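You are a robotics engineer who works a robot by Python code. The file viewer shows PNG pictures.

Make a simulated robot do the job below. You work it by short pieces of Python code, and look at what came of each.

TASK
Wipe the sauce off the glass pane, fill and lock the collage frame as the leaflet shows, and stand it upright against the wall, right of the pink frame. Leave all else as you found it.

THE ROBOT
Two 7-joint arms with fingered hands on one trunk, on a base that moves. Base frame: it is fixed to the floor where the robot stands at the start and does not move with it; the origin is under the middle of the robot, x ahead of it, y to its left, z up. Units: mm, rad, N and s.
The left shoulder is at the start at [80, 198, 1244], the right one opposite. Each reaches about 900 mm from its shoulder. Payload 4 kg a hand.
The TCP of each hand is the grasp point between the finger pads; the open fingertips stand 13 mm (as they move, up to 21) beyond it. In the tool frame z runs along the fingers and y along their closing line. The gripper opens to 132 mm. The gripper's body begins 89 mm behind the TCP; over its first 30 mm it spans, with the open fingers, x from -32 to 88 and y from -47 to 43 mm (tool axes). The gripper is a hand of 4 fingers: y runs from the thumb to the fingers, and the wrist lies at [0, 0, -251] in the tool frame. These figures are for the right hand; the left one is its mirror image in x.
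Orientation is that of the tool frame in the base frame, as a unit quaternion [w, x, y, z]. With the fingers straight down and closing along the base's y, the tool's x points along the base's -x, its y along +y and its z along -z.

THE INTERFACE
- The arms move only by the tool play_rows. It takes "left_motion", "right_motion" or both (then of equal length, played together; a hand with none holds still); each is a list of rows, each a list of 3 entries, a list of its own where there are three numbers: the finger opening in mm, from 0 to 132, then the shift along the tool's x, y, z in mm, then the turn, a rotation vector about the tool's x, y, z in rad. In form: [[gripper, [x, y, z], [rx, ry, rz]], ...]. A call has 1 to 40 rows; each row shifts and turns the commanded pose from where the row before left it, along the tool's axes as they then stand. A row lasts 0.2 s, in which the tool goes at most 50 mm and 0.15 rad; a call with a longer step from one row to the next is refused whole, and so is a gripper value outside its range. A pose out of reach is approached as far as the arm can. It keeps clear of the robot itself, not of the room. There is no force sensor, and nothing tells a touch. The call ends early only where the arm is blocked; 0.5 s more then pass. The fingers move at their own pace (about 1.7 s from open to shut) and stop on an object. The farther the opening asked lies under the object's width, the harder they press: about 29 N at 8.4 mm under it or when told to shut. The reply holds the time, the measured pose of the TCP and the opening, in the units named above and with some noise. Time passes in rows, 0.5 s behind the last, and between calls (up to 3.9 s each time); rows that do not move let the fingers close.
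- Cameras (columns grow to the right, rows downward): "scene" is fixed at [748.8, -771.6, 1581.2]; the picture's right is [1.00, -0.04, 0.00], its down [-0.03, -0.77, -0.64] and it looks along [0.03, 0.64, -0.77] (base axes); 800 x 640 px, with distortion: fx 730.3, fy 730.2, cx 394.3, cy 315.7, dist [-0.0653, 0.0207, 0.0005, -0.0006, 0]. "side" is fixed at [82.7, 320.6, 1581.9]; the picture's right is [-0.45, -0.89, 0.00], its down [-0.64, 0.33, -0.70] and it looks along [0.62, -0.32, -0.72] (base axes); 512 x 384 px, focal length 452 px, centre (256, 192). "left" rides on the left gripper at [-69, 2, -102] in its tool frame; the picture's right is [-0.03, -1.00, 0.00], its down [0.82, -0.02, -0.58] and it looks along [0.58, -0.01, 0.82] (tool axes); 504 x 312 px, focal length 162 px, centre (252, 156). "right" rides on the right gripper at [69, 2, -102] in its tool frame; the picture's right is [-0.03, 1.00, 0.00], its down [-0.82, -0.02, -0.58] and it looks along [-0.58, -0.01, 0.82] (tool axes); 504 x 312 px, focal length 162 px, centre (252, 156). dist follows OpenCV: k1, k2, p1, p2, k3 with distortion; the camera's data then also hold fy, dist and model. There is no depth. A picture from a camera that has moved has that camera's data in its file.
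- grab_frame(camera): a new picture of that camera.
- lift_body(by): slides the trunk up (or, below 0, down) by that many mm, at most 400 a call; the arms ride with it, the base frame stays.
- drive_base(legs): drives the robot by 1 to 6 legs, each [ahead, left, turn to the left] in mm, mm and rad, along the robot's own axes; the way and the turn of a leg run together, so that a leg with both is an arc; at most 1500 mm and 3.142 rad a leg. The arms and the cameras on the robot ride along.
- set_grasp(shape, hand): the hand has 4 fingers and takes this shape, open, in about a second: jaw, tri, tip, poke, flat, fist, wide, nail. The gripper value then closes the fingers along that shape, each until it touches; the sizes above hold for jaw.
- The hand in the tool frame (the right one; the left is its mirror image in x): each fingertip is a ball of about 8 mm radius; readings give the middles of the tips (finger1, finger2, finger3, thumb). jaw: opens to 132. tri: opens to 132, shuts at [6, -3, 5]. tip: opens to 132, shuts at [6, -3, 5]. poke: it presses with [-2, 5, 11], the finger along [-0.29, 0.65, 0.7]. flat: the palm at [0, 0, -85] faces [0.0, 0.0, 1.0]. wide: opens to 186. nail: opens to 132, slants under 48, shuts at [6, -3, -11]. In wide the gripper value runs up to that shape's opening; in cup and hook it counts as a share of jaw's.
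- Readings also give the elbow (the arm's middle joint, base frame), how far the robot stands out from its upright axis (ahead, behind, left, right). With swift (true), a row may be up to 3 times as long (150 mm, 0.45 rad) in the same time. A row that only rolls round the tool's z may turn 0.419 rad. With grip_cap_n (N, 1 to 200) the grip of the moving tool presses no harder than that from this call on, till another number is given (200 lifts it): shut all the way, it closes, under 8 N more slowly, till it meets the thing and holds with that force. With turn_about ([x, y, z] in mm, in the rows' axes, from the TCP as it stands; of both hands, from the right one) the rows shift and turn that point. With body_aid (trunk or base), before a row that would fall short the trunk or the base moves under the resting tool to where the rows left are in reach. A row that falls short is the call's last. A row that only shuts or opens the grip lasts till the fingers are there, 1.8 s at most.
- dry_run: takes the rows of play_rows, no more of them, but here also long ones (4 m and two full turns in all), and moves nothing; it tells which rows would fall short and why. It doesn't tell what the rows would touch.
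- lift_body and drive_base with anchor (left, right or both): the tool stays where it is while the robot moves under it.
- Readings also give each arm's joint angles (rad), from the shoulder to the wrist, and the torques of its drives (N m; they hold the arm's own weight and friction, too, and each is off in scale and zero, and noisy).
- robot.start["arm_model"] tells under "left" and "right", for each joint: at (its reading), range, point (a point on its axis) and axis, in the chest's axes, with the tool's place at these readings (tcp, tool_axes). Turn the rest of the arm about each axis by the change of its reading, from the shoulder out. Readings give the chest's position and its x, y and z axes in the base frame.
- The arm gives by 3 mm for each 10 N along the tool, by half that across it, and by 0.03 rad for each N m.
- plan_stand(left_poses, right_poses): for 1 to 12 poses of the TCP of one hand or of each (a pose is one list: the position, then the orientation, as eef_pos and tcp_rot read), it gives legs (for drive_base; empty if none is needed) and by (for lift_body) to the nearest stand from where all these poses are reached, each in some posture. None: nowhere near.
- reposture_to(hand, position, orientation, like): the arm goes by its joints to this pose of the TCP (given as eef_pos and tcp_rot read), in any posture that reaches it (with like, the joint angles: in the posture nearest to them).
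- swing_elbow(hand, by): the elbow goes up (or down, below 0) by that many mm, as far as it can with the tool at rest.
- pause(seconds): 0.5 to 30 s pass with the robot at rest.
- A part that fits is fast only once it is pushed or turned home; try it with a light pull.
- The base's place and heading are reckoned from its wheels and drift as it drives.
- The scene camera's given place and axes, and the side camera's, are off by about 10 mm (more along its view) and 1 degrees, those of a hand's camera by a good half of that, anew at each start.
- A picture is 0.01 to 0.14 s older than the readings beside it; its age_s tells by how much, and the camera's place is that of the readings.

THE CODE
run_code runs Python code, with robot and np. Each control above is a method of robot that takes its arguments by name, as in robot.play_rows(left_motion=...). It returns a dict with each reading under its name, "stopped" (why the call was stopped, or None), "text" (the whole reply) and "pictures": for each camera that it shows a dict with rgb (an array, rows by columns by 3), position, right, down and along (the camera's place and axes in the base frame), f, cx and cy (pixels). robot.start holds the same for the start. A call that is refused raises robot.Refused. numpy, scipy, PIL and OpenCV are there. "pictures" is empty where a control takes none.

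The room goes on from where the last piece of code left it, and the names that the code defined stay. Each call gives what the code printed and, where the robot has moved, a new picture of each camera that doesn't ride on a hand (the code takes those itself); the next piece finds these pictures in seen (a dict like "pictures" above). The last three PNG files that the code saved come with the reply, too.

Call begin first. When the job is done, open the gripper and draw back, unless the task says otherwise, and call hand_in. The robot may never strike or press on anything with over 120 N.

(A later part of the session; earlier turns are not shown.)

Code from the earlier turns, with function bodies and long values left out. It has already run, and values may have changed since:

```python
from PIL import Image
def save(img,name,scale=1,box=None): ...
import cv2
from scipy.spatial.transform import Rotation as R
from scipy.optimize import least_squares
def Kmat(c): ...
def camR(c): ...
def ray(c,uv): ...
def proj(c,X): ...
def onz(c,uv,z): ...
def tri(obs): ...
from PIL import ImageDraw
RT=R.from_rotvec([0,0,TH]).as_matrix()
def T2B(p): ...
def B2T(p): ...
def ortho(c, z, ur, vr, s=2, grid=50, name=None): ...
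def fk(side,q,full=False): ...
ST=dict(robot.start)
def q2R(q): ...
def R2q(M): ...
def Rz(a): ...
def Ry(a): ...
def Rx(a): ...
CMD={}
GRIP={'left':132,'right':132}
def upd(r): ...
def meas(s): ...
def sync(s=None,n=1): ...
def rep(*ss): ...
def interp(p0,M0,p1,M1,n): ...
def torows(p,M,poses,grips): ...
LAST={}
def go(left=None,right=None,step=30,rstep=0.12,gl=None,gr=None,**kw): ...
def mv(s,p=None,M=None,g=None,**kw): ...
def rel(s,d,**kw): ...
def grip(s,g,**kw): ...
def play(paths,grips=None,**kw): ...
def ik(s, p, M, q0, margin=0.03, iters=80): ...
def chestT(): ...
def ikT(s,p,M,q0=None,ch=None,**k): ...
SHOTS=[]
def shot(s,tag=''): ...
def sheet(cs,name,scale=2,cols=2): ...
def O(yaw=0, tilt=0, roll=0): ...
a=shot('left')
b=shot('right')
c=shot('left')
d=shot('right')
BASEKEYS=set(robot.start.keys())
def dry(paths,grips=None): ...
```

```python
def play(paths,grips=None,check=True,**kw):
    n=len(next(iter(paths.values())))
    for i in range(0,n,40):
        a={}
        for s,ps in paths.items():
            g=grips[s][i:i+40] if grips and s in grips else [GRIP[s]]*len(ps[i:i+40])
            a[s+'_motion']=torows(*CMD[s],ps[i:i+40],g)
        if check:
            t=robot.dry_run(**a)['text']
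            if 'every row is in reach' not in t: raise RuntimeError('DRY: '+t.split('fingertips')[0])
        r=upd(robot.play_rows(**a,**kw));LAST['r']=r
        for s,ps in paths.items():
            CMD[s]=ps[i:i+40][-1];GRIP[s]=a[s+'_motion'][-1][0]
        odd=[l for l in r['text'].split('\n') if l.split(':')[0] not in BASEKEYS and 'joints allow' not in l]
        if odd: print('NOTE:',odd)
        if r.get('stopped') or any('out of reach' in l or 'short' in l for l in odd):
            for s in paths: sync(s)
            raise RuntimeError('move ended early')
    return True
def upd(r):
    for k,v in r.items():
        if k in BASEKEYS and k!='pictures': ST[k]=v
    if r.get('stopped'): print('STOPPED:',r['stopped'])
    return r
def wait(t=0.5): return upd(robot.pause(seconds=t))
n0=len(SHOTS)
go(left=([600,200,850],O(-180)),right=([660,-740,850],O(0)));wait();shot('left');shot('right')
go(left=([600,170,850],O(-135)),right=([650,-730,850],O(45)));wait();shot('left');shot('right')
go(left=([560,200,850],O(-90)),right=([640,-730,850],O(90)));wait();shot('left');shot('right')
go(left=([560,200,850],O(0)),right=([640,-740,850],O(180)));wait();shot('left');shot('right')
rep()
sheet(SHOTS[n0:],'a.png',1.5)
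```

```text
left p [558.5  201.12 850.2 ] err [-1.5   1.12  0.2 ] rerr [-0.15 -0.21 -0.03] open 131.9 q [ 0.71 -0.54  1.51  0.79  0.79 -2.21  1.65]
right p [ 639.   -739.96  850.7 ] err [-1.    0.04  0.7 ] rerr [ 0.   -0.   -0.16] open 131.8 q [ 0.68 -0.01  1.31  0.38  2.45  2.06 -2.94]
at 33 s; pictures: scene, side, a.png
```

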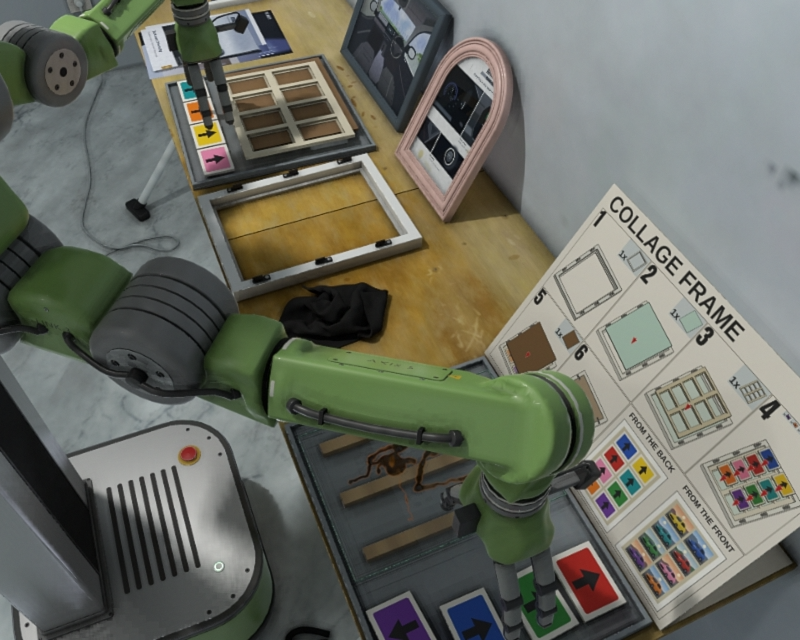

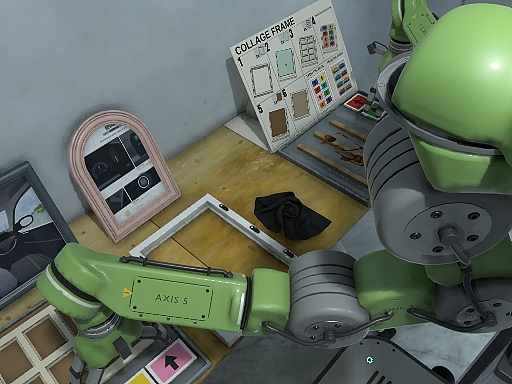

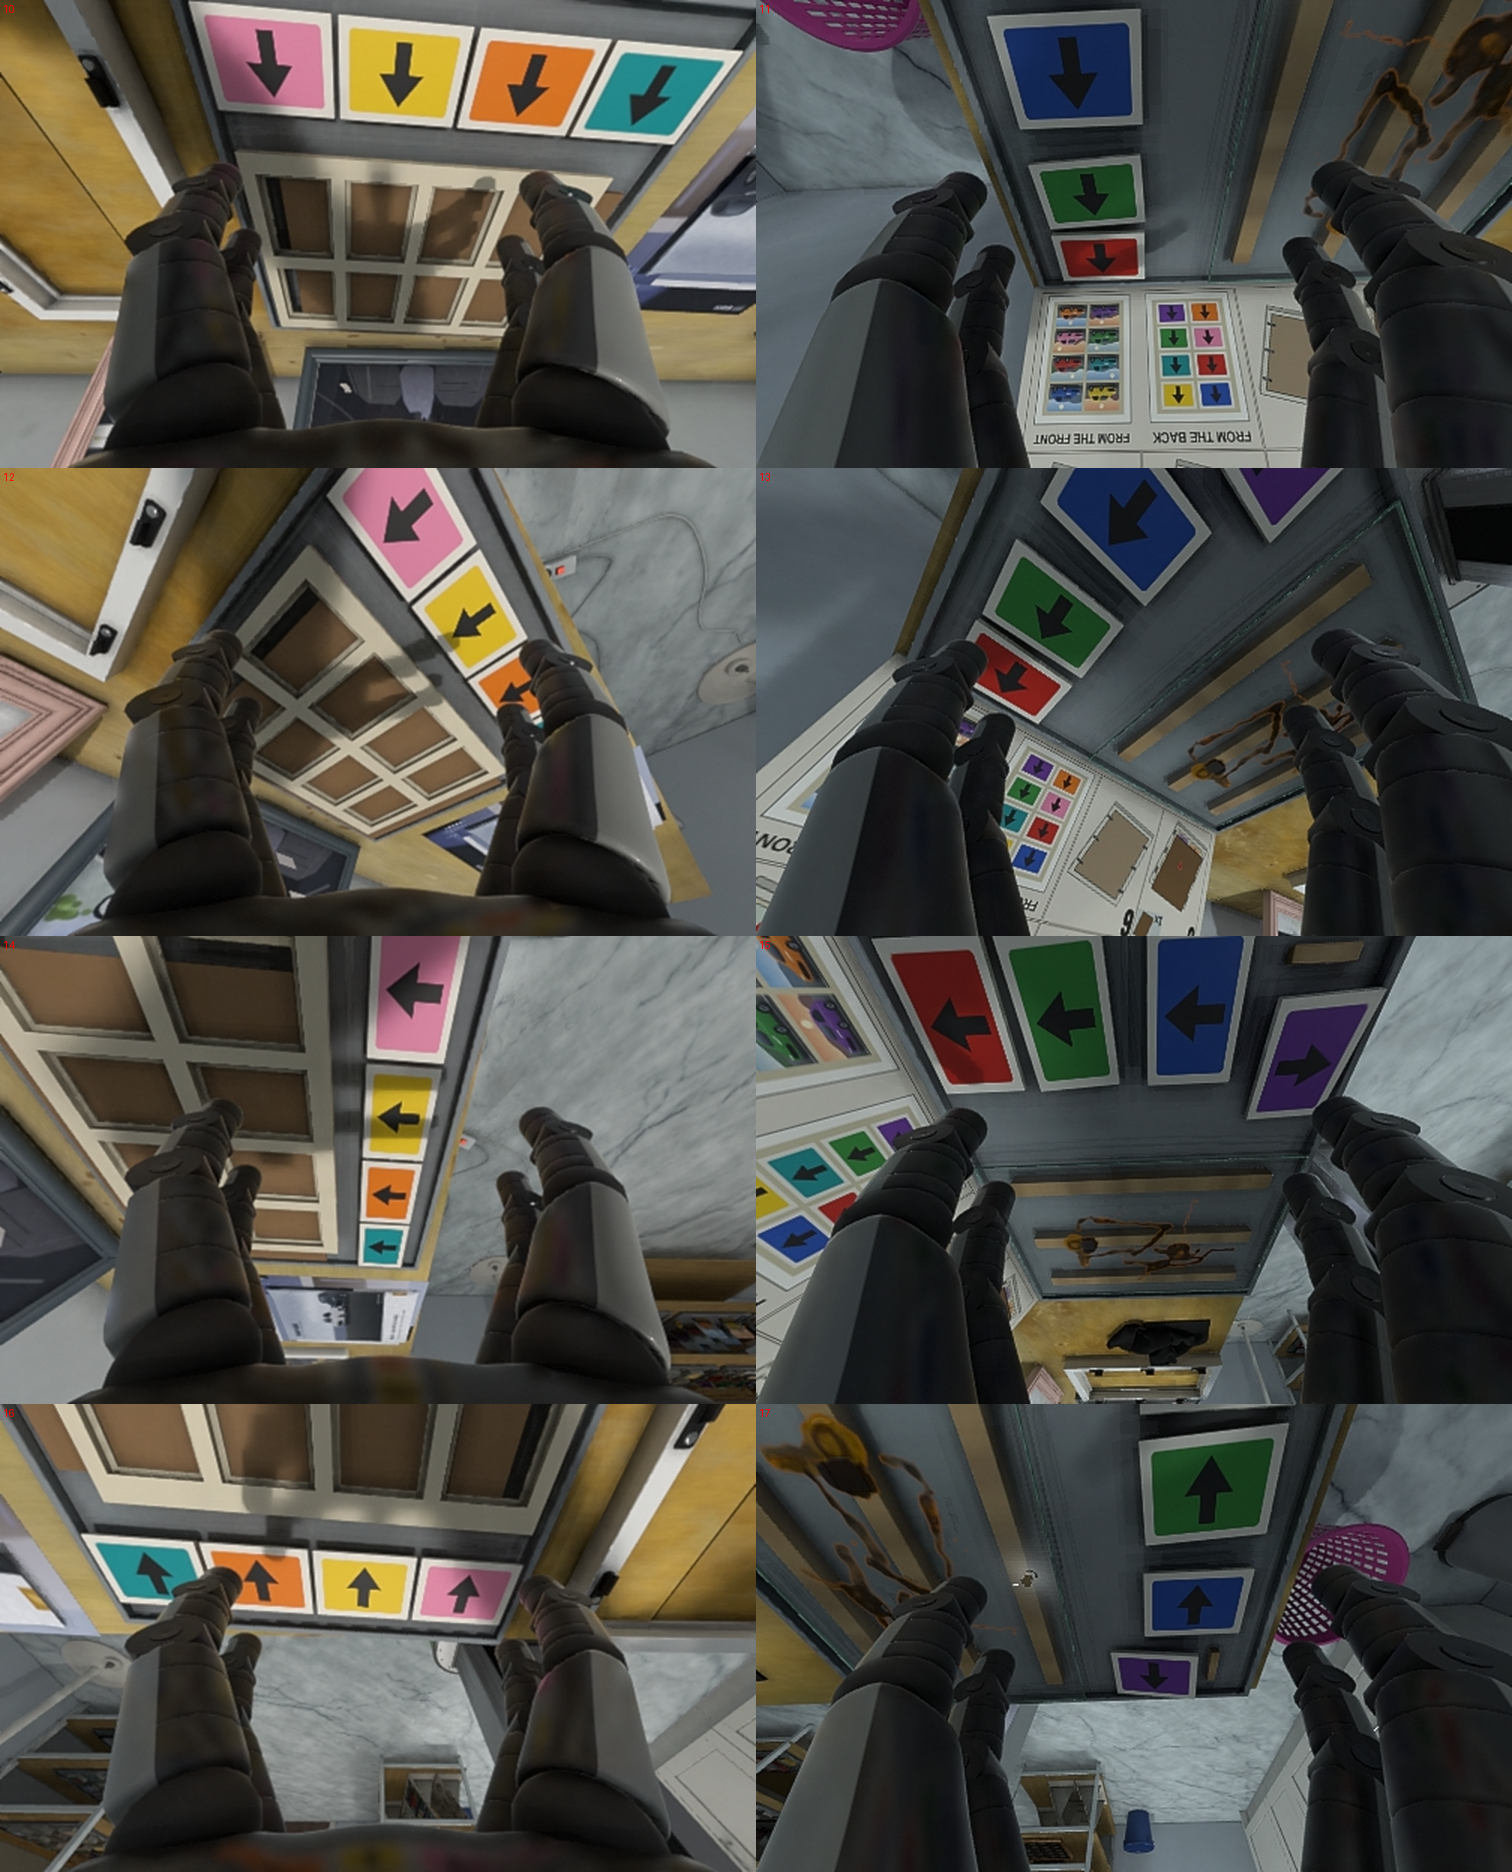

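```python
from scipy.ndimage import map_coordinates,gaussian_filter,binary_dilation,label,binary_fill_holes,binary_opening
CAL={k:np.zeros(6) for k in ('left','right','scene','side')}
def camT(c,cal=None):
    # corrected camera in table coords: centre C, rotation Rc (rows right,down,along)
    cal=CAL[c['side']] if cal is None else cal
    if '_R' not in c: c['_R']=camR(c)@RT;c['_C']=B2T(c['position'])
    return c['_C']+c['_R'].T@cal[:3],R.from_rotvec(cal[3:6]/100).as_matrix()@c['_R']
def pj(c,X,cal=None,depth=False):
    C,Rc=camT(c,cal);Y=(np.atleast_2d(X)-C)@Rc.T
    x=Y[:,0]/Y[:,2];y=Y[:,1]/Y[:,2];d=c.get('dist',None)
    if d is not None:
        r2=x*x+y*y;k=1+d[0]*r2+d[1]*r2*r2+d[4]*r2**3
        x,y=x*k+2*d[2]*x*y+d[3]*(r2+2*x*x),y*k+d[2]*(r2+2*y*y)+2*d[3]*x*y
    uv=np.stack([x*c['f']+c['cx'],y*c.get('fy',c['f'])+c['cy']],1)
    return (uv,Y[:,2]) if depth else uv
def rayT(c,uv):
    C,Rc=camT(c);d=c.get('dist',None)
    p=cv2.undistortPoints(np.array([[uv]],float),Kmat(c),None if d is None else np.array(d,float))[0,0]
    v=Rc.T@np.array([p[0],p[1],1.]);return C,v/np.linalg.norm(v)
def onZ(c,uv,z):
    o,v=rayT(c,uv);return o+v*(z-o[2])/v[2]
def triT(obs):
    A=np.zeros((3,3));b=np.zeros(3);rs=[rayT(c,uv) for c,uv in obs]
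    for o,v in rs:
        M=np.eye(3)-np.outer(v,v);A+=M;b+=M@o
    X=np.linalg.solve(A,b)
    return X,[round(float(np.linalg.norm(np.cross(X-o,v))),1) for o,v in rs]
# finger masks
FM={}
for s in ('left','right'):
    ims=np.array([c['rgb'].astype(float).mean(2) for c in SHOTS if c['side']==s])
    m=binary_opening(np.percentile(ims,80,axis=0)<(75 if s=='left' else 48),iterations=2)
    FM[s]=m
poly={'left':[[(55,312),(68,280),(82,140),(112,115),(150,104),(165,118),(160,150),(176,156),(174,250),(195,280),(316,280),(330,152),(350,150),(343,118),(360,108),(400,128),(420,165),(450,285),(470,312)]],
'right':[[(0,312),(0,270),(50,185),(88,130),(140,110),(158,122),(148,158),(174,162),(168,220),(180,312)],[(366,312),(348,160),(375,155),(366,115),(392,103),(440,125),(504,150),(504,312)]]}
for s in poly:
    m=np.zeros((312,504),np.uint8)
    for p in poly[s]: cv2.fillPoly(m,[np.array(p,np.int32)],1)
    FM[s]=binary_dilation(m>0,iterations=3)
ims=[]
for i in (10,11):
    im=SHOTS[i]['rgb'].copy();im[FM[SHOTS[i]['side']],0]=150;ims.append(im)
sheet(ims,'a.png',1.6)
COL={'pink':(320,20),'yellow':(52,9),'orange':(25,10),'teal':(182,12),'red':(0,10),'green':(125,25),'blue':(222,12),'purple':(275,18)}
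PH0={'pink':(548,108),'yellow':(552,188),'orange':(555,268),'teal':(558,348),'red':(752,-805),'green':(690,-805),'blue':(615,-805),'purple':(540,-777)}
def blob(c,name,X,rad=45):
    hsv=cv2.cvtColor(cv2.GaussianBlur(c['rgb'],(3,3),0),cv2.COLOR_RGB2HSV_FULL).astype(float)
    h=hsv[...,0]*360/256;dh=np.abs((h-COL[name][0]+180)%360-180)
    m=(dh<COL[name][1])&(hsv[...,1]>(60 if name=='pink' else 140))&(hsv[...,2]>25)
    m=binary_fill_holes(binary_opening(m,iterations=1));lb,n=label(m)
    uv,dz=pj(c,X,depth=True);uv=uv[0];best=None
    if dz[0]<0: return None
    for k in range(1,n+1):
        yy,xx=np.nonzero(lb==k)
        if len(xx)<200: continue
        d=np.hypot(xx.mean()-uv[0],yy.mean()-uv[1])
        if d<25 and (best is None or d<best[0]): best=(d,xx,yy)
    if best is None: return None
    _,xx,yy=best
    if xx.min()<2 or yy.min()<2 or xx.max()>501 or yy.max()>309 or FM[c['side']][yy,xx].any(): return None
    hull=cv2.convexHull(np.stack([xx,yy],1).astype(np.int32))[:,0,:]
    W=np.array([onZ(c,p.astype(float),X[2]) for p in hull]);(cu,cv_),wh,an=cv2.minAreaRect(W[:,:2].astype(np.float32))
    return pj(c,[cu,cv_,X[2]])[0],wh
OBS=[]
for nme,(u,v) in PH0.items():
    for c in SHOTS:
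        if (c['side']=='left')!=(v>0): continue
        b=blob(c,nme,np.array([u,v,765.]))
        if b is not None: OBS.append((nme,c,b[0]))
names=list(PH0)
def res(x):
    out=[]
    for nme,c,uv in OBS:
        k=names.index(nme);cal=x[24:30] if c['side']=='left' else x[30:36]
        out+=list(pj(c,x[3*k:3*k+3],cal)[0]-uv)
    return np.r_[out,x[24:27]/10,x[27:30]/2,x[30:33]/10,x[33:36]/2]
x0=np.r_[np.array([[*PH0[n],765] for n in names]).ravel(),np.zeros(12)]
so=least_squares(res,x0,loss='soft_l1')
print(len(OBS),np.sqrt(np.mean(so.fun**2)));print(so.x[:24].reshape(8,3));print(so.x[24:].reshape(2,6))
print([(n,sum(o[0]==n for o in OBS)) for n in names])
```

```text
30 2.9141367064065986
[[ 544.81  121.29  771.11]
 [ 541.43  212.8   775.44]
 [ 541.58  296.13  778.53]
 [ 541.13  375.36  781.96]
 [ 775.1  -793.68  723.8 ]
 [ 685.22 -804.36  754.49]
 [ 605.62 -782.25  765.44]
 [ 531.74 -760.61  763.44]]
[[  1.23  10.01 -11.39   0.22  -0.21   6.42]
 [-10.66  20.86  14.22 -10.73  -0.29  -8.07]]
[('pink', 5), ('yellow', 5), ('orange', 2), ('teal', 2), ('red', 4), ('green', 6), ('blue', 4), ('purple', 2)]
at 33 s; pictures: a.png
```

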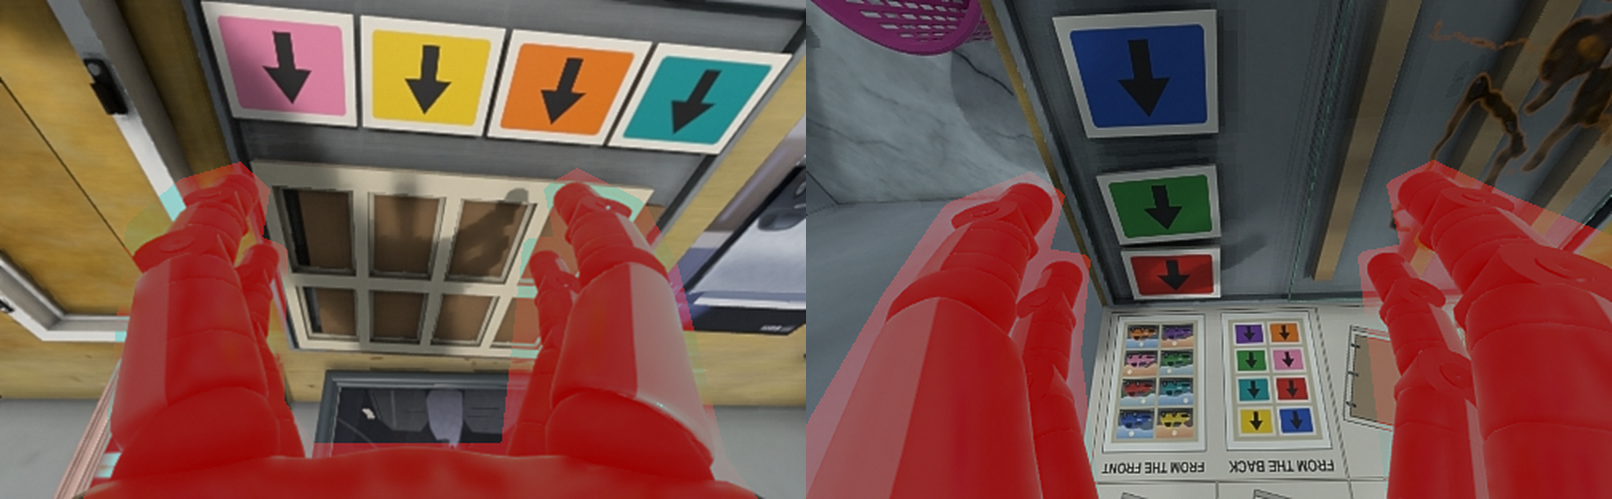

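```python
r0=res(x0)
for k,(nme,c,uv) in enumerate(OBS): print(nme,c['id'],uv,so.fun[2*k:2*k+2],r0[2*k:2*k+2],onZ(c,uv,765),np.array(blob(c,nme,np.array([*PH0[nme],765.]))[1]))
```

```text
pink 2 [409.57  19.22] [ 0.14 -1.07] [-17.15  -5.58] [551.55 126.04 765.  ] [42.93  8.54]
pink 4 [192.93  85.67] [-1.1  -0.16] [-16.33   9.91] [536.03 130.4  765.  ] [63.62 41.78]
pink 6 [178.97  74.38] [-1.57  0.07] [-21.71   7.98] [538.14 132.88 765.  ] [63.78 42.5 ]
pink 10 [177.04  43.19] [1.65 2.24] [-19.44  13.59] [536.48 129.82 765.  ] [62.68 42.28]
pink 16 [314.53 126.19] [-0.57 -0.8 ] [11.88 -2.39] [544.46 121.94 765.  ] [50.8  40.14]
yellow 0 [283.58 169.16] [-2.31 -0.16] [ -4.51 -10.88] [541.35 211.25 765.  ] [62.66 41.4 ]
yellow 4 [263.31  90.08] [ 0.98 -0.22] [-21.98  10.17] [539.27 214.87 765.  ] [64.28 42.12]
yellow 12 [314.06 102.8 ] [-0.39  1.84] [-21.77  -8.56] [539.59 213.05 765.  ] [64.74 42.82]
yellow 14 [265.08 120.85] [ 1.53 -0.76] [ -6.84 -19.05] [542.48 210.93 765.  ] [64.91 42.33]
yellow 16 [242.14 122.27] [0.62 0.74] [19.98 -3.02] [547.49 212.36 765.  ] [64.29 41.37]
orange 0 [276.21 200.58] [-2.17  0.51] [-3.57 -9.08] [545.15 294.64 765.  ] [62.03 40.89]
orange 14 [258.52 172.29] [ 0.93 -0.35] [ -5.06 -14.1 ] [546.46 294.34 765.  ] [63.81 42.03]
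teal 0 [270.62 223.74] [-1.56  0.82] [-2.76 -7.5 ] [549.28 376.9  765.  ] [54.85 37.07]
teal 14 [254.16 207.03] [ 0.87 -0.56] [ -3.9  -11.14] [550.3  377.83 765.  ] [60.07 39.7 ]
red 3 [244.55 183.27] [-1.65  0.92] [-16.51  -1.55] [ 756.46 -776.04  765.  ] [43.29 69.46]
red 5 [246.65 205.74] [-0.42 -0.84] [-15.19  -3.6 ] [ 763.88 -775.41  765.  ] [69.41 41.24]
red 11 [229.57 172.05] [0.44 1.65] [-17.6   -0.43] [ 753.36 -778.52  765.  ] [44.85 71.21]
red 15 [135.12  59.44] [0.64 0.25] [ -5.14 -20.23] [ 754.43 -788.71  765.  ] [47.55 72.54]
green 3 [228.35 151.7 ] [ 0.4  -0.41] [-4.69  1.03] [ 688.25 -797.55  765.  ] [42.41 27.47]
green 5 [232.58 181.32] [ 1.84 -0.41] [-4.57 -2.05] [ 695.16 -797.43  765.  ] [27.92 39.23]
green 11 [207.78 131.11] [ 0.84 -0.29] [-3.84  3.97] [ 684.47 -799.03  765.  ] [43.87 31.74]
green 13 [182.65  89.09] [2.53 0.51] [-4.28  3.94] [ 682.99 -803.67  765.  ] [45.34 32.8 ]
green 15 [205.74  55.75] [ -2.32 -19.37] [-10.01 -18.66] [ 683.5 -790.   765. ] [46.45 71.65]
green 17 [301.51  57.9 ] [9.92 0.43] [12.49  5.48] [ 695.13 -791.72  765.  ] [46.59 71.16]
blue 3 [236.93  94.57] [-1.24  0.88] [-20.61   9.61] [ 603.77 -777.8   765.  ] [46.17 71.25]
blue 5 [241.01 140.13] [ 0.58 -1.28] [-18.55   2.37] [ 611.61 -777.09  765.  ] [45.23 70.75]
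blue 7 [239.21 123.45] [-0.33  0.38] [-19.42   4.06] [ 607.02 -776.9   765.  ] [43.67 70.27]
blue 17 [292.58 133.97] [-0.88  0.22] [10.18 -3.13] [ 610.91 -792.54  765.  ] [45.96 71.11]
purple 9 [128.61  76.51] [-0.58  0.14] [-11.21   9.64] [ 530.15 -759.15  765.  ] [48.7 86.6]
purple 17 [277.72 182.46] [-2.11 -0.48] [-0.52 -7.09] [ 524.81 -778.74  765.  ] [45.6 31. ]
at 33 s; pictures: none, as the robot has not moved
```

```python
OBS=[o for o in OBS if not((o[0]=='green' and o[1]['id'] in (3,5,11,13)) or (o[0]=='pink' and o[1]['id'] in (2,16)) or o[0]=='teal' and o[1]['id']==0 or (o[0]=='purple' and o[1]['id']==17))]
def res2(x): return np.r_[res(x),(x[2:24:3]-765)/20]
so=least_squares(res2,x0,loss='soft_l1')
print(len(OBS),np.sqrt(np.mean(so.fun**2)));print(so.x[:24].reshape(8,3));print(so.x[24:].reshape(2,6))
CAL['left']=so.x[24:30].copy();CAL['right']=so.x[30:36].copy()
PH={n:np.r_[so.x[3*k:3*k+3],-2.5 if k<4 else 0,0,0] for k,n in enumerate(names)}
def chan(c,ch):
    key='_ch'+ch
    if key not in c:
        a=c['rgb'].astype(float)
        c[key]={'min':lambda:a.min(2),'gray':lambda:a@[0.3,0.59,0.11],'b':lambda:a[...,2],'g':lambda:a[...,1],'gr':lambda:a[...,1]-a[...,0],'rb':lambda:a[...,0]-a[...,2]}[ch]()
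    return c[key]
def poseR(p):
    return Rz(p[3])@(Ry(p[4])@Rx(p[5]) if len(p)>4 else np.eye(3))
def rect(p,lu,lv,dz=0,off=(0,0),inset=3,sides='fnlr'):
    # segments of a rectangle, counter-clockwise seen from above; sides: far, near, left, right
    M=poseR(p);a,b=lu/2,lv/2;o=np.array([off[0],off[1],dz])
    S={'f':([a,-b+inset,0],[a,b-inset,0]),'l':([a-inset,b,0],[-a+inset,b,0]),'n':([-a,b-inset,0],[-a,-b+inset,0]),'r':([-a+inset,-b,0],[a-inset,-b,0])}
    return [(np.array(p[:3])+M@(o+S[k][0]),np.array(p[:3])+M@(o+S[k][1])) for k in sides]
def findedge(c,A,B,ch,pol,w,thr,cal=None,mask=None,sp=3.):
    # pol=+1: brighter outside (right of A->B seen from above); 0: any
    uv,dz=pj(c,np.array([A,B]),cal,True)
    n=int(np.clip(np.linalg.norm(B-A)/2,4,200));t=np.linspace(0,1,n);X=A+np.outer(t,B-A)
    uv,dz=pj(c,X,cal,True);H,W=c['rgb'].shape[:2]
    ok=(dz>20)&(uv[:,0]>w+2)&(uv[:,0]<W-w-3)&(uv[:,1]>w+2)&(uv[:,1]<H-w-3)
    if ok.sum()<2: return None
    X=X[ok];uv=uv[ok];d=uv[-1]-uv[0];L=np.linalg.norm(d)
    if L<5: return None
    st=max(1,int(sp*len(uv)/L));uv=uv[::st];X=X[::st];d/=L;nr=np.array([-d[1],d[0]])
    if mask is None and c['side'] in FM: mask=c.get('mask',FM[c['side']])
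    if mask is not None:
        k=~mask[uv[:,1].astype(int),uv[:,0].astype(int)];uv=uv[k];X=X[k]
        if len(uv)==0: return None
    s=np.arange(-w-0.75,w+0.76,0.25);im=chan(c,ch);pr=0
    for a in (-1,0,1):
        G=uv[:,None,:]+s[None,:,None]*nr+a*d
        pr=pr+map_coordinates(im,[G[...,1],G[...,0]],order=1,mode='nearest')/3
    g=(pr[:,6:]-pr[:,:-6]);g=np.abs(g) if pol==0 else g*pol;ss=s[3:-3]
    i=g.argmax(1);out=[]
    for j,ii in enumerate(i):
        if g[j,ii]<thr or ii==0 or ii==len(ss)-1: continue
        lo=max(0,ii-5);hi=min(len(ss),ii+6);wt=np.clip(g[j,lo:hi]-0.5*g[j,ii],0,None)
        out.append(uv[j]+nr*(wt@ss[lo:hi])/wt.sum())
    return np.array(out) if len(out)>=2 else None
def undist(c,p):
    d=c.get('dist',None)
    if d is None: return (p-[c['cx'],c['cy']])/c['f']
    return cv2.undistortPoints(p[:,None,:].astype(float),Kmat(c),np.array(d,float))[:,0,:]
def efit(model,x0,cs,ws=(4,2.5,1.5),prior=None,calf=None,verbose=True,fs=0.4):
    # model(x) -> list of (A,B,ch,pol,thr[,view filter])
    x=np.array(x0,float)
    for w in ws:
        E=model(x);obs=[]
        for c in cs:
            cal=calf(x,c) if calf else None
            for k,e in enumerate(E):
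                if len(e)>5 and not e[5](c,e[0],e[1]): continue
                p=findedge(c,e[0],e[1],e[2],e[3],w,e[4],cal)
                if p is not None: obs.append((c,k,np.c_[undist(c,p),np.ones(len(p))]))
        def f(x):
            E=model(x);out=[];cc={}
            for c,k,p in obs:
                if id(c) not in cc: cc[id(c)]=camT(c,calf(x,c) if calf else None)
                C,Rc=cc[id(c)];a=Rc@(E[k][0]-C);b=Rc@(E[k][1]-C)
                l=np.array([a[1]*b[2]-a[2]*b[1],a[2]*b[0]-a[0]*b[2],a[0]*b[1]-a[1]*b[0]])
                out.append(p@l/np.hypot(l[0],l[1])*c['f'])
            if prior: out.append(np.atleast_1d(prior(x)))
            return np.concatenate(out)
        so=least_squares(f,x,loss='cauchy',f_scale=fs,max_nfev=30);x=so.x
        if verbose: print('w',w,'n',len(so.fun),'med',np.median(np.abs(so.fun)).round(2))
    LAST['obs']=obs;LAST['so']=so
    return x
def overlay(c,E,scale=3,box=None,col=(255,0,0)):
    im=Image.fromarray(c['rgb']);box=box or (0,0,im.width,im.height);im=im.crop(box)
    im=im.resize((int(im.width*scale),int(im.height*scale)),Image.BICUBIC);d=ImageDraw.Draw(im)
    for e in E:
        uv,dz=pj(c,e[0]+np.outer(np.linspace(0,1,12),np.array(e[1])-e[0]),depth=True)
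        uv=uv[dz>15]
        if len(uv)>1: d.line([tuple(p) for p in (uv+0.5-box[:2])*scale],fill=col)
    return np.array(im)
use=[n for n in names if n!='purple']
def mod(x):
    E=[]
    for k,n in enumerate(use):
        sz=x[0:2] if k<4 else x[2:4]
        E+=[(a,b,'min',1,8) for a,b in rect(x[16+4*k:20+4*k],sz[0],sz[1],inset=5)]
    return E
calf=lambda x,c: x[4:10] if c['side']=='left' else x[10:16]
x=np.r_[44,67,45,69,CAL['left'],CAL['right'],np.concatenate([PH[n][:4] for n in use])]
sheet([overlay(SHOTS[i],mod(x),1.8) for i in (10,11,14,15)],'a.png',1)
```

```text
22 0.4304450287882359
[[ 541.25  129.69  769.88]
 [ 544.02  213.74  774.1 ]
 [ 547.85  296.6   773.83]
 [ 551.56  390.9   765.  ]
 [ 746.   -780.18  770.09]
 [ 685.6  -780.81  765.12]
 [ 610.   -781.62  766.62]
 [ 539.41 -756.    765.  ]]
[[-1.4   5.81 -1.42  0.6   0.02 -0.29]
 [-5.96 -1.86 19.87  0.43  0.03 -0.34]]
at 33 s; pictures: a.png
```

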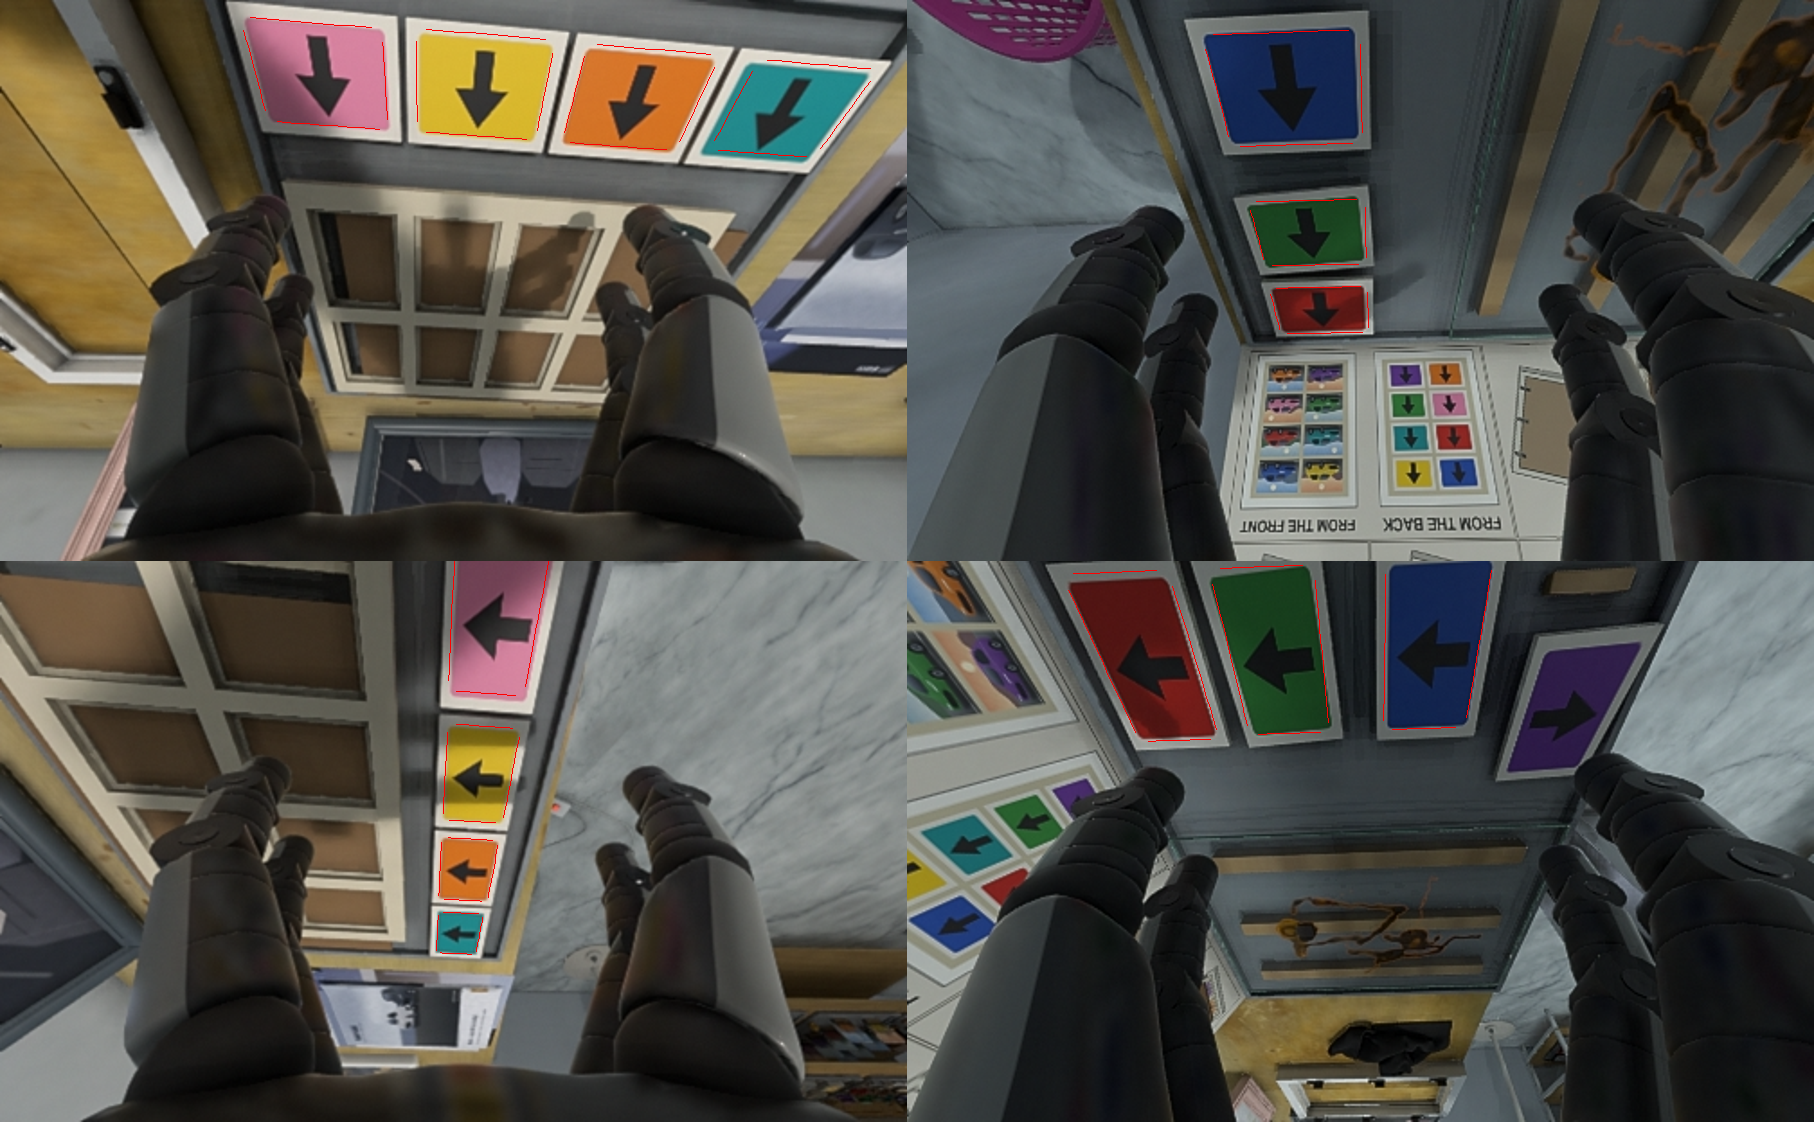

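```python
x[16+12:16+15]=[551.5,378,773]
x=efit(mod,x,SHOTS,ws=(5,3,2,1.5),calf=calf,prior=lambda x:np.r_[x[4:7]/10,x[7:10]/2,x[10:13]/10,x[13:16]/2])
print(x[:4]);print(x[4:16].reshape(2,6));print(x[16:].reshape(-1,4))
def perview():
    i=0;d={}
    for c,k,p in LAST['obs']:
        d.setdefault(c.get('id',c['side']),[]).extend(LAST['so'].fun[i:i+len(p)]);i+=len(p)
    print({k:(len(v),round(float(np.median(np.abs(v))),2)) for k,v in d.items()})
perview()
```

```text
w 5 n 3705 med 0.18
w 3 n 3595 med 0.17
w 2 n 3510 med 0.16
w 1.5 n 3442 med 0.16
[43.16 65.44 42.9  64.99]
[[-0.05  2.5   1.5   0.67  0.94 -0.48]
 [-5.31 -4.79 24.92  0.17  0.21 -0.94]]
[[ 539.89  131.9   768.52   -3.09]
 [ 544.41  213.78  768.77   -3.18]
 [ 548.98  295.64  768.99   -3.23]
 [ 553.49  377.33  769.28   -3.17]
 [ 745.21 -780.17  764.38    0.33]
 [ 683.   -780.73  764.49    3.3 ]
 [ 608.68 -780.69  764.35    0.33]]
{0: (138, 0.16), 1: (84, 0.18), 2: (16, 0.37), 3: (183, 0.15), 4: (269, 0.92), 5: (133, 0.32), 6: (344, 0.13), 7: (135, 0.22), 8: (294, 0.11), 9: (68, 0.91), 10: (344, 0.21), 11: (229, 0.12), 12: (170, 0.23), 13: (201, 0.14), 14: (224, 0.16), 15: (240, 0.08), 16: (287, 0.1), 17: (71, 0.14)}
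at 33 s; pictures: none, as the robot has not moved
```

```python
for i in range(3):
    wait();print(meas('left')[0],meas('right')[0],ST['left_tcp_rot'],ST['right_tcp_rot']);c=robot.grab_frame(camera='right')['pictures']['right'];print('   ',c['position'],c['along']*1000)
def look(*ss):
    wait(0.6);return [shot(s) for s in (ss or ('left','right'))]
n0=len(SHOTS)
go(left=([600,200,850],O(-90)),right=([640,-730,850],O(90)))
for L,Rr in [(([570,170,840],O(-90,-25)),([660,-720,840],O(90,25))),
             (([620,230,840],O(-180,0,25)),([690,-690,840],O(0,0,-25))),
             (([640,180,840],O(-180,0,-25)),([660,-740,840],O(0,0,20))),
             (([590,180,820],O(-180,-25,0)),([640,-740,820],O(0,20,0))),
             (([560,200,830],O(-180,20,0)),([620,-760,830],O(0,-20,0)))]:
    for s,t in (('left',L),('right',Rr)):
        try: go(**{s:t});look(s)
        except RuntimeError as e: print(s,t[0],e)
sheet(SHOTS[n0:],'a.png',1.1,3);rep()
```

```text
[558.59 201.09 850.2 ] [ 639.09 -739.99  850.7 ] [0.002, -0.175, 0.984, -0.001] [0.0, 0.985, 0.172, 0.0]
    [ 922.5 -452.2  952.2] [-546.2 -183.  -817.4]
[558.59 201.09 850.2 ] [ 639.09 -739.99  850.7 ] [0.002, -0.175, 0.984, -0.001] [0.0, 0.985, 0.172, 0.0]
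    [ 922.5 -452.3  952.2] [-546.2 -182.9 -817.4]
[558.59 201.09 850.2 ] [ 639.09 -739.99  850.7 ] [0.002, -0.175, 0.984, -0.001] [0.0, 0.985, 0.172, 0.0]
    [ 922.5 -452.3  952.2] [-546.2 -182.9 -817.5]
left p [558.65 200.96 831.6 ] err [-1.35  0.96  1.6 ] rerr [-0.41 -0.06 -0.03] open 131.9 q [ 0.88 -0.53  0.95  1.43  0.93 -1.99 -1.75]
right p [ 620.3  -760.36  828.8 ] err [ 0.3  -0.36 -1.2 ] rerr [ 0.12 -0.04  0.3 ] open 131.8 q [ 0.88 -0.07  0.68  1.25  2.75  1.99  0.07]
at 65 s; pictures: scene, side, a.png
```

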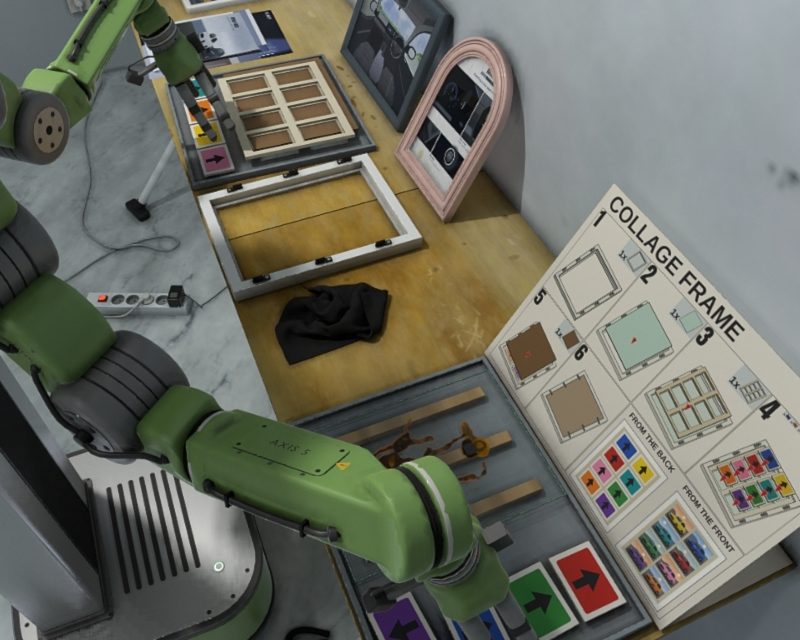

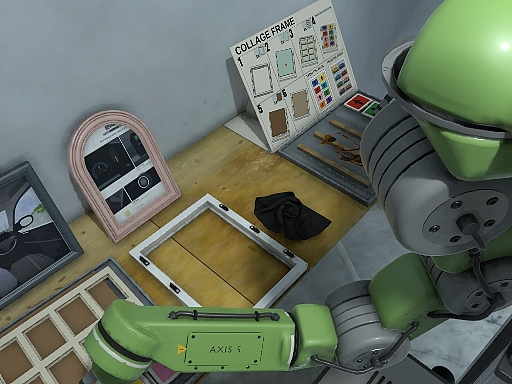

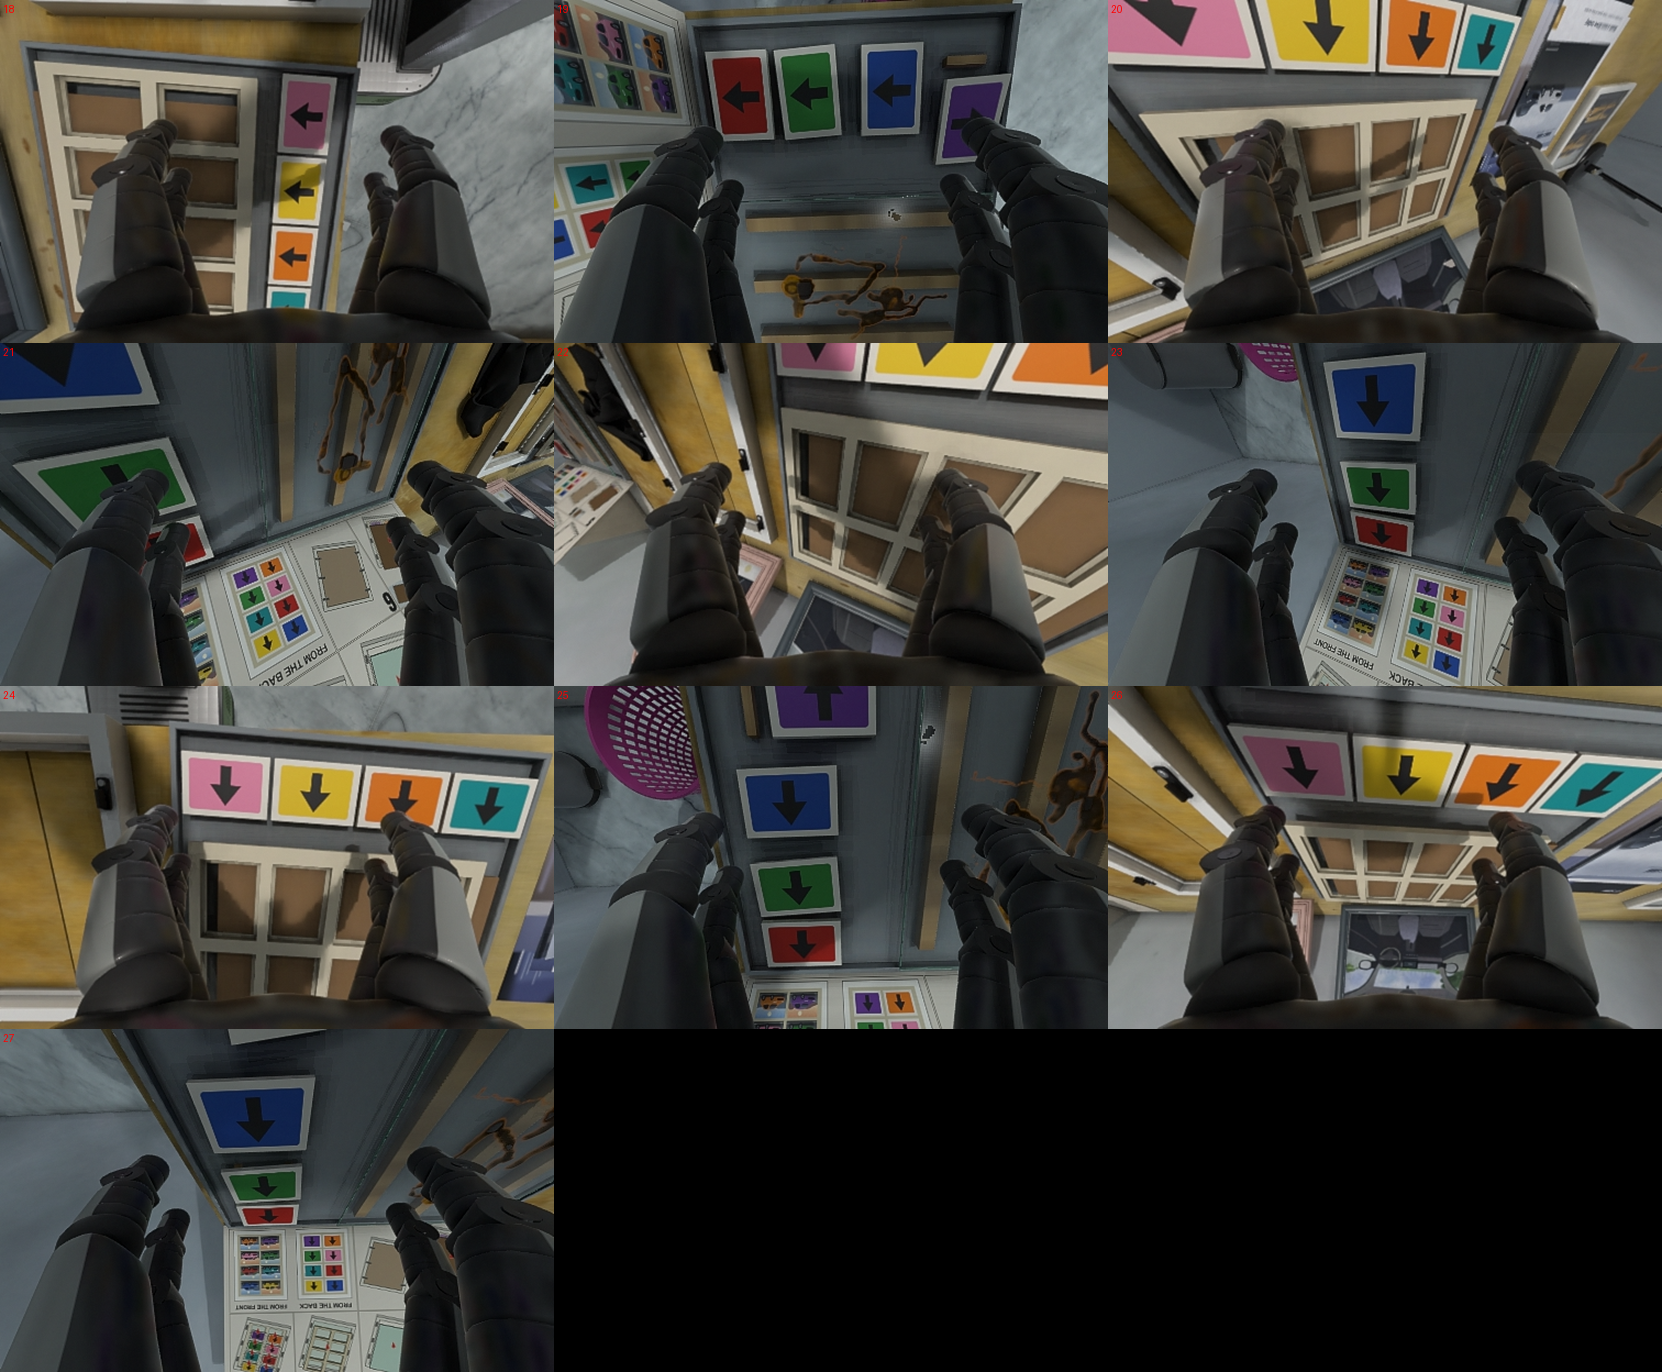

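```python
x=efit(mod,x,SHOTS[10:],ws=(5,3,2),calf=calf,prior=lambda x:np.r_[x[4:7]/10,x[7:10]/2,x[10:13]/20,x[13:16]/2])
print(x[:4]);print(x[4:16].reshape(2,6));print(x[16:].reshape(-1,4));perview()
CAL['left']=x[4:10].copy();CAL['right']=x[10:16].copy();XC=x.copy()
for k,n in enumerate(use): PH[n]=x[16+4*k:20+4*k].copy()
def tipsover(c,scale=3,box=(60,80,444,220)):
    p,M=c['tool'];im=Image.fromarray(c['rgb']).crop(box);im=im.resize((im.width*scale,im.height*scale),Image.BICUBIC)
    im=im.point(lambda v:255*(v/255)**0.6);d=ImageDraw.Draw(im)
    for t in ST[c['side']+'_fingertips']:
        uv,dz=pj(c,p+M@np.array(t),depth=True);uv=(uv[0]+0.5-box[:2])*scale;r_=8*162/dz[0]*scale
        d.ellipse([uv[0]-r_,uv[1]-r_,uv[0]+r_,uv[1]+r_],outline=(255,0,0))
    return np.array(im)
sheet([tipsover(SHOTS[i],4) for i in (26,27)],'a.png',1,1)
```

```text
w 5 n 4062 med 0.16
w 3 n 4124 med 0.16
w 2 n 4114 med 0.16
[43.41 65.56 43.53 65.97]
[[-0.86  4.02  0.46  0.21  0.3   0.2 ]
 [-5.84 -2.49 19.97  0.58  0.34 -1.63]]
[[ 540.5   131.56  769.46   -2.57]
 [ 544.18  213.69  769.53   -2.61]
 [ 547.92  295.92  769.58   -2.6 ]
 [ 551.63  378.26  769.56   -2.61]
 [ 746.8  -780.91  767.53   -0.08]
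 [ 683.71 -781.11  767.52    2.87]
 [ 608.23 -780.66  767.44   -0.1 ]]
{10: (344, 0.15), 11: (234, 0.29), 12: (171, 0.55), 13: (205, 0.07), 14: (224, 0.16), 15: (244, 0.11), 16: (287, 0.11), 17: (139, 0.94), 18: (249, 0.27), 19: (261, 0.18), 20: (214, 0.2), 21: (97, 0.12), 22: (98, 0.04), 23: (220, 0.19), 24: (319, 0.24), 25: (264, 0.12), 26: (336, 0.14), 27: (196, 0.26)}
at 65 s; pictures: a.png
```

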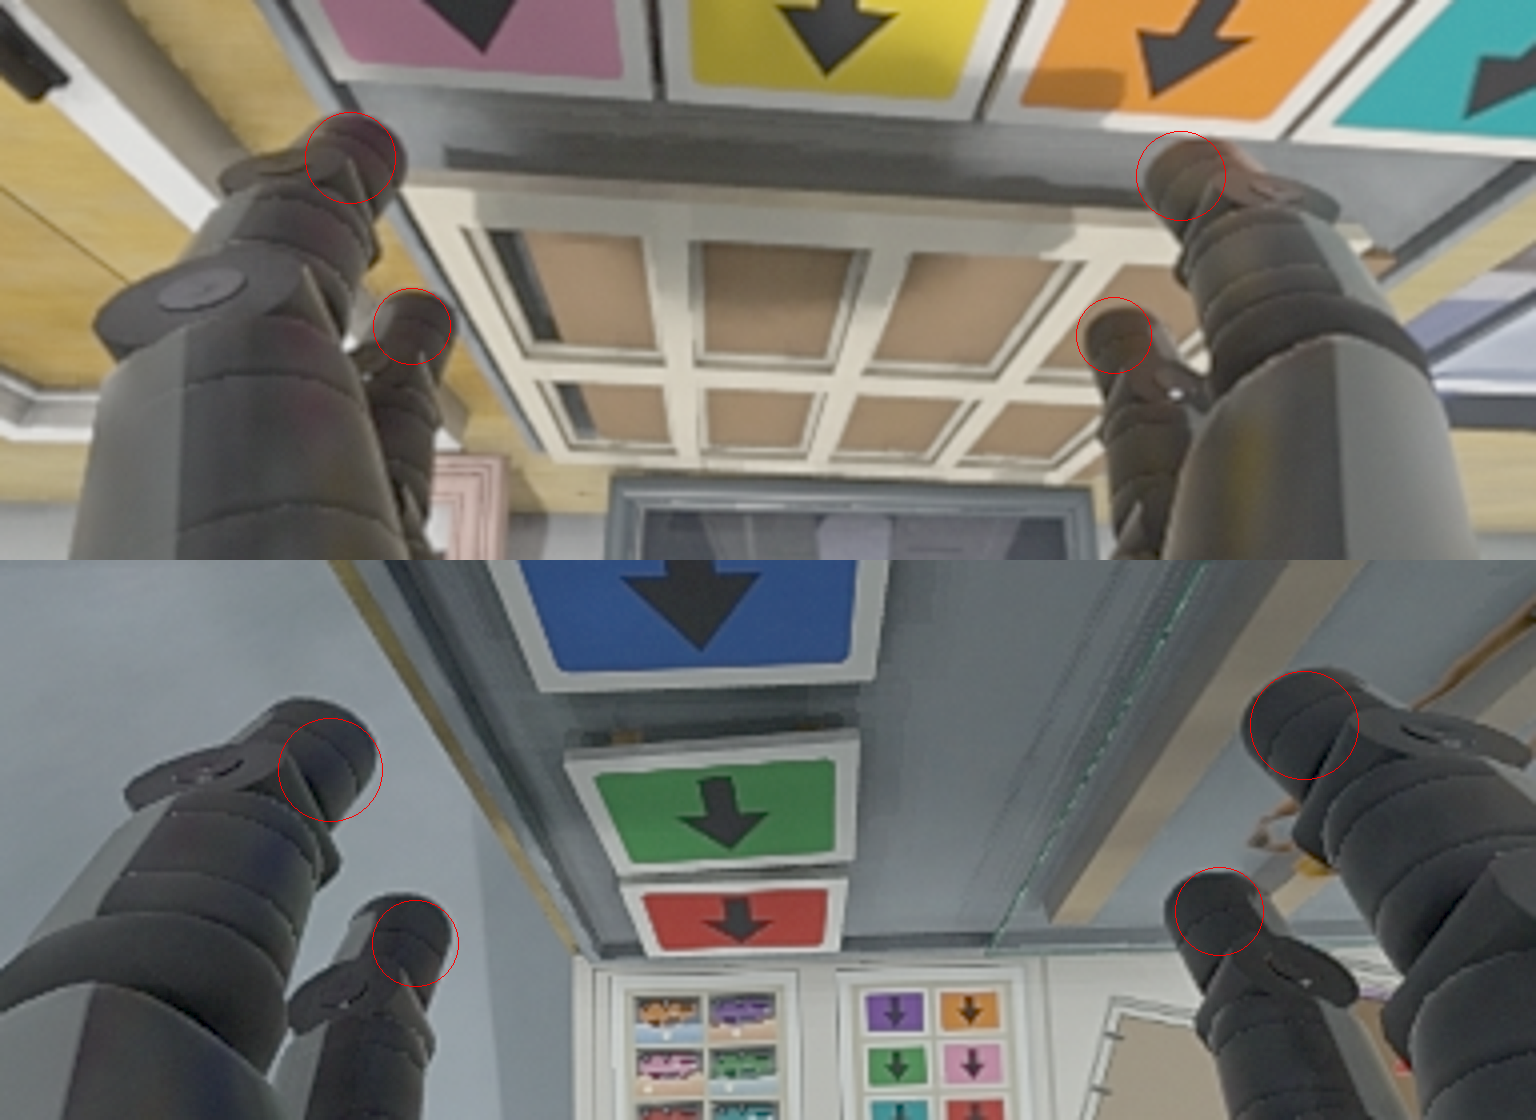

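```python
def orthoT(c,z,ur,vr,s=2,grid=50,name=None,E=None,gain=1.):
    us=ur[1]-(np.arange(int((ur[1]-ur[0])*s))+.5)/s; vs=vr[1]-(np.arange(int((vr[1]-vr[0])*s))+.5)/s
    U,V=np.meshgrid(us,vs,indexing='ij')
    uv,dz=pj(c,np.stack([U,V,np.full_like(U,z)],-1).reshape(-1,3),depth=True);uv[dz<5]=-10
    im=cv2.remap(c['rgb'],uv[:,0].reshape(U.shape).astype(np.float32),uv[:,1].reshape(U.shape).astype(np.float32),cv2.INTER_CUBIC)
    if gain!=1: im=np.clip(im.astype(float)*gain,0,255).astype(np.uint8)
    I=Image.fromarray(im);dr=ImageDraw.Draw(I,'RGBA')
    if grid:
        for u in np.arange(np.ceil(ur[0]/grid)*grid,ur[1],grid):
            yy=(ur[1]-u)*s;dr.line([(0,yy),(I.width,yy)],fill=(0,255,255,60));dr.text((2,yy+1),str(int(u)),fill=(255,0,0,255))
        for v in np.arange(np.ceil(vr[0]/grid)*grid,vr[1],grid):
            xx=(vr[1]-v)*s;dr.line([(xx,0),(xx,I.height)],fill=(0,255,255,60));dr.text((xx+2,2),str(int(v)),fill=(255,0,0,255))
    for e in (E or []):
        dr.line([((vr[1]-p[1])*s,(ur[1]-p[0])*s) for p in e[:2]],fill=(255,0,0,200))
    if name: I.save(name)
    return np.array(I)
n0=len(SHOTS)
def tryl(s,p,M):
    try: mv(s,p,M);return look(s)[0]
    except RuntimeError as e: print(s,p,e)
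tryl('left',[600,60,870],O(-180))
tryl('left',[600,-80,850],O(-180,-20))
tryl('left',[720,-80,830],O(-180,-20))
tryl('left',[650,-40,830],O(-90,-20))
tryl('left',[650,40,830],O(-90,-20))
tryl('right',[620,-580,860],O(0,0))
tryl('right',[580,-570,830],O(0,20))
tryl('right',[700,-570,830],O(0,20))
tryl('right',[640,-500,830],O(90,20))
tryl('right',[640,-640,830],O(-90,20))
sheet(SHOTS[n0:],'a.png',1.2,3);rep()
```

```text
left p [650.64  39.46 829.4 ] err [ 0.64 -0.54 -0.6 ] rerr [ 0.29 -0.16 -0.17] open 131.9 q [ 0.42 -0.3   1.29  0.64  1.09 -2.19  0.39]
right p [ 639.45 -641.13  831.8 ] err [-0.55 -1.13  1.8 ] rerr [-0.05 -0.05  0.31] open 131.8 q [0.66 0.15 0.56 1.07 2.37 2.61 1.5 ]
at 94 s; pictures: scene, side, a.png
```

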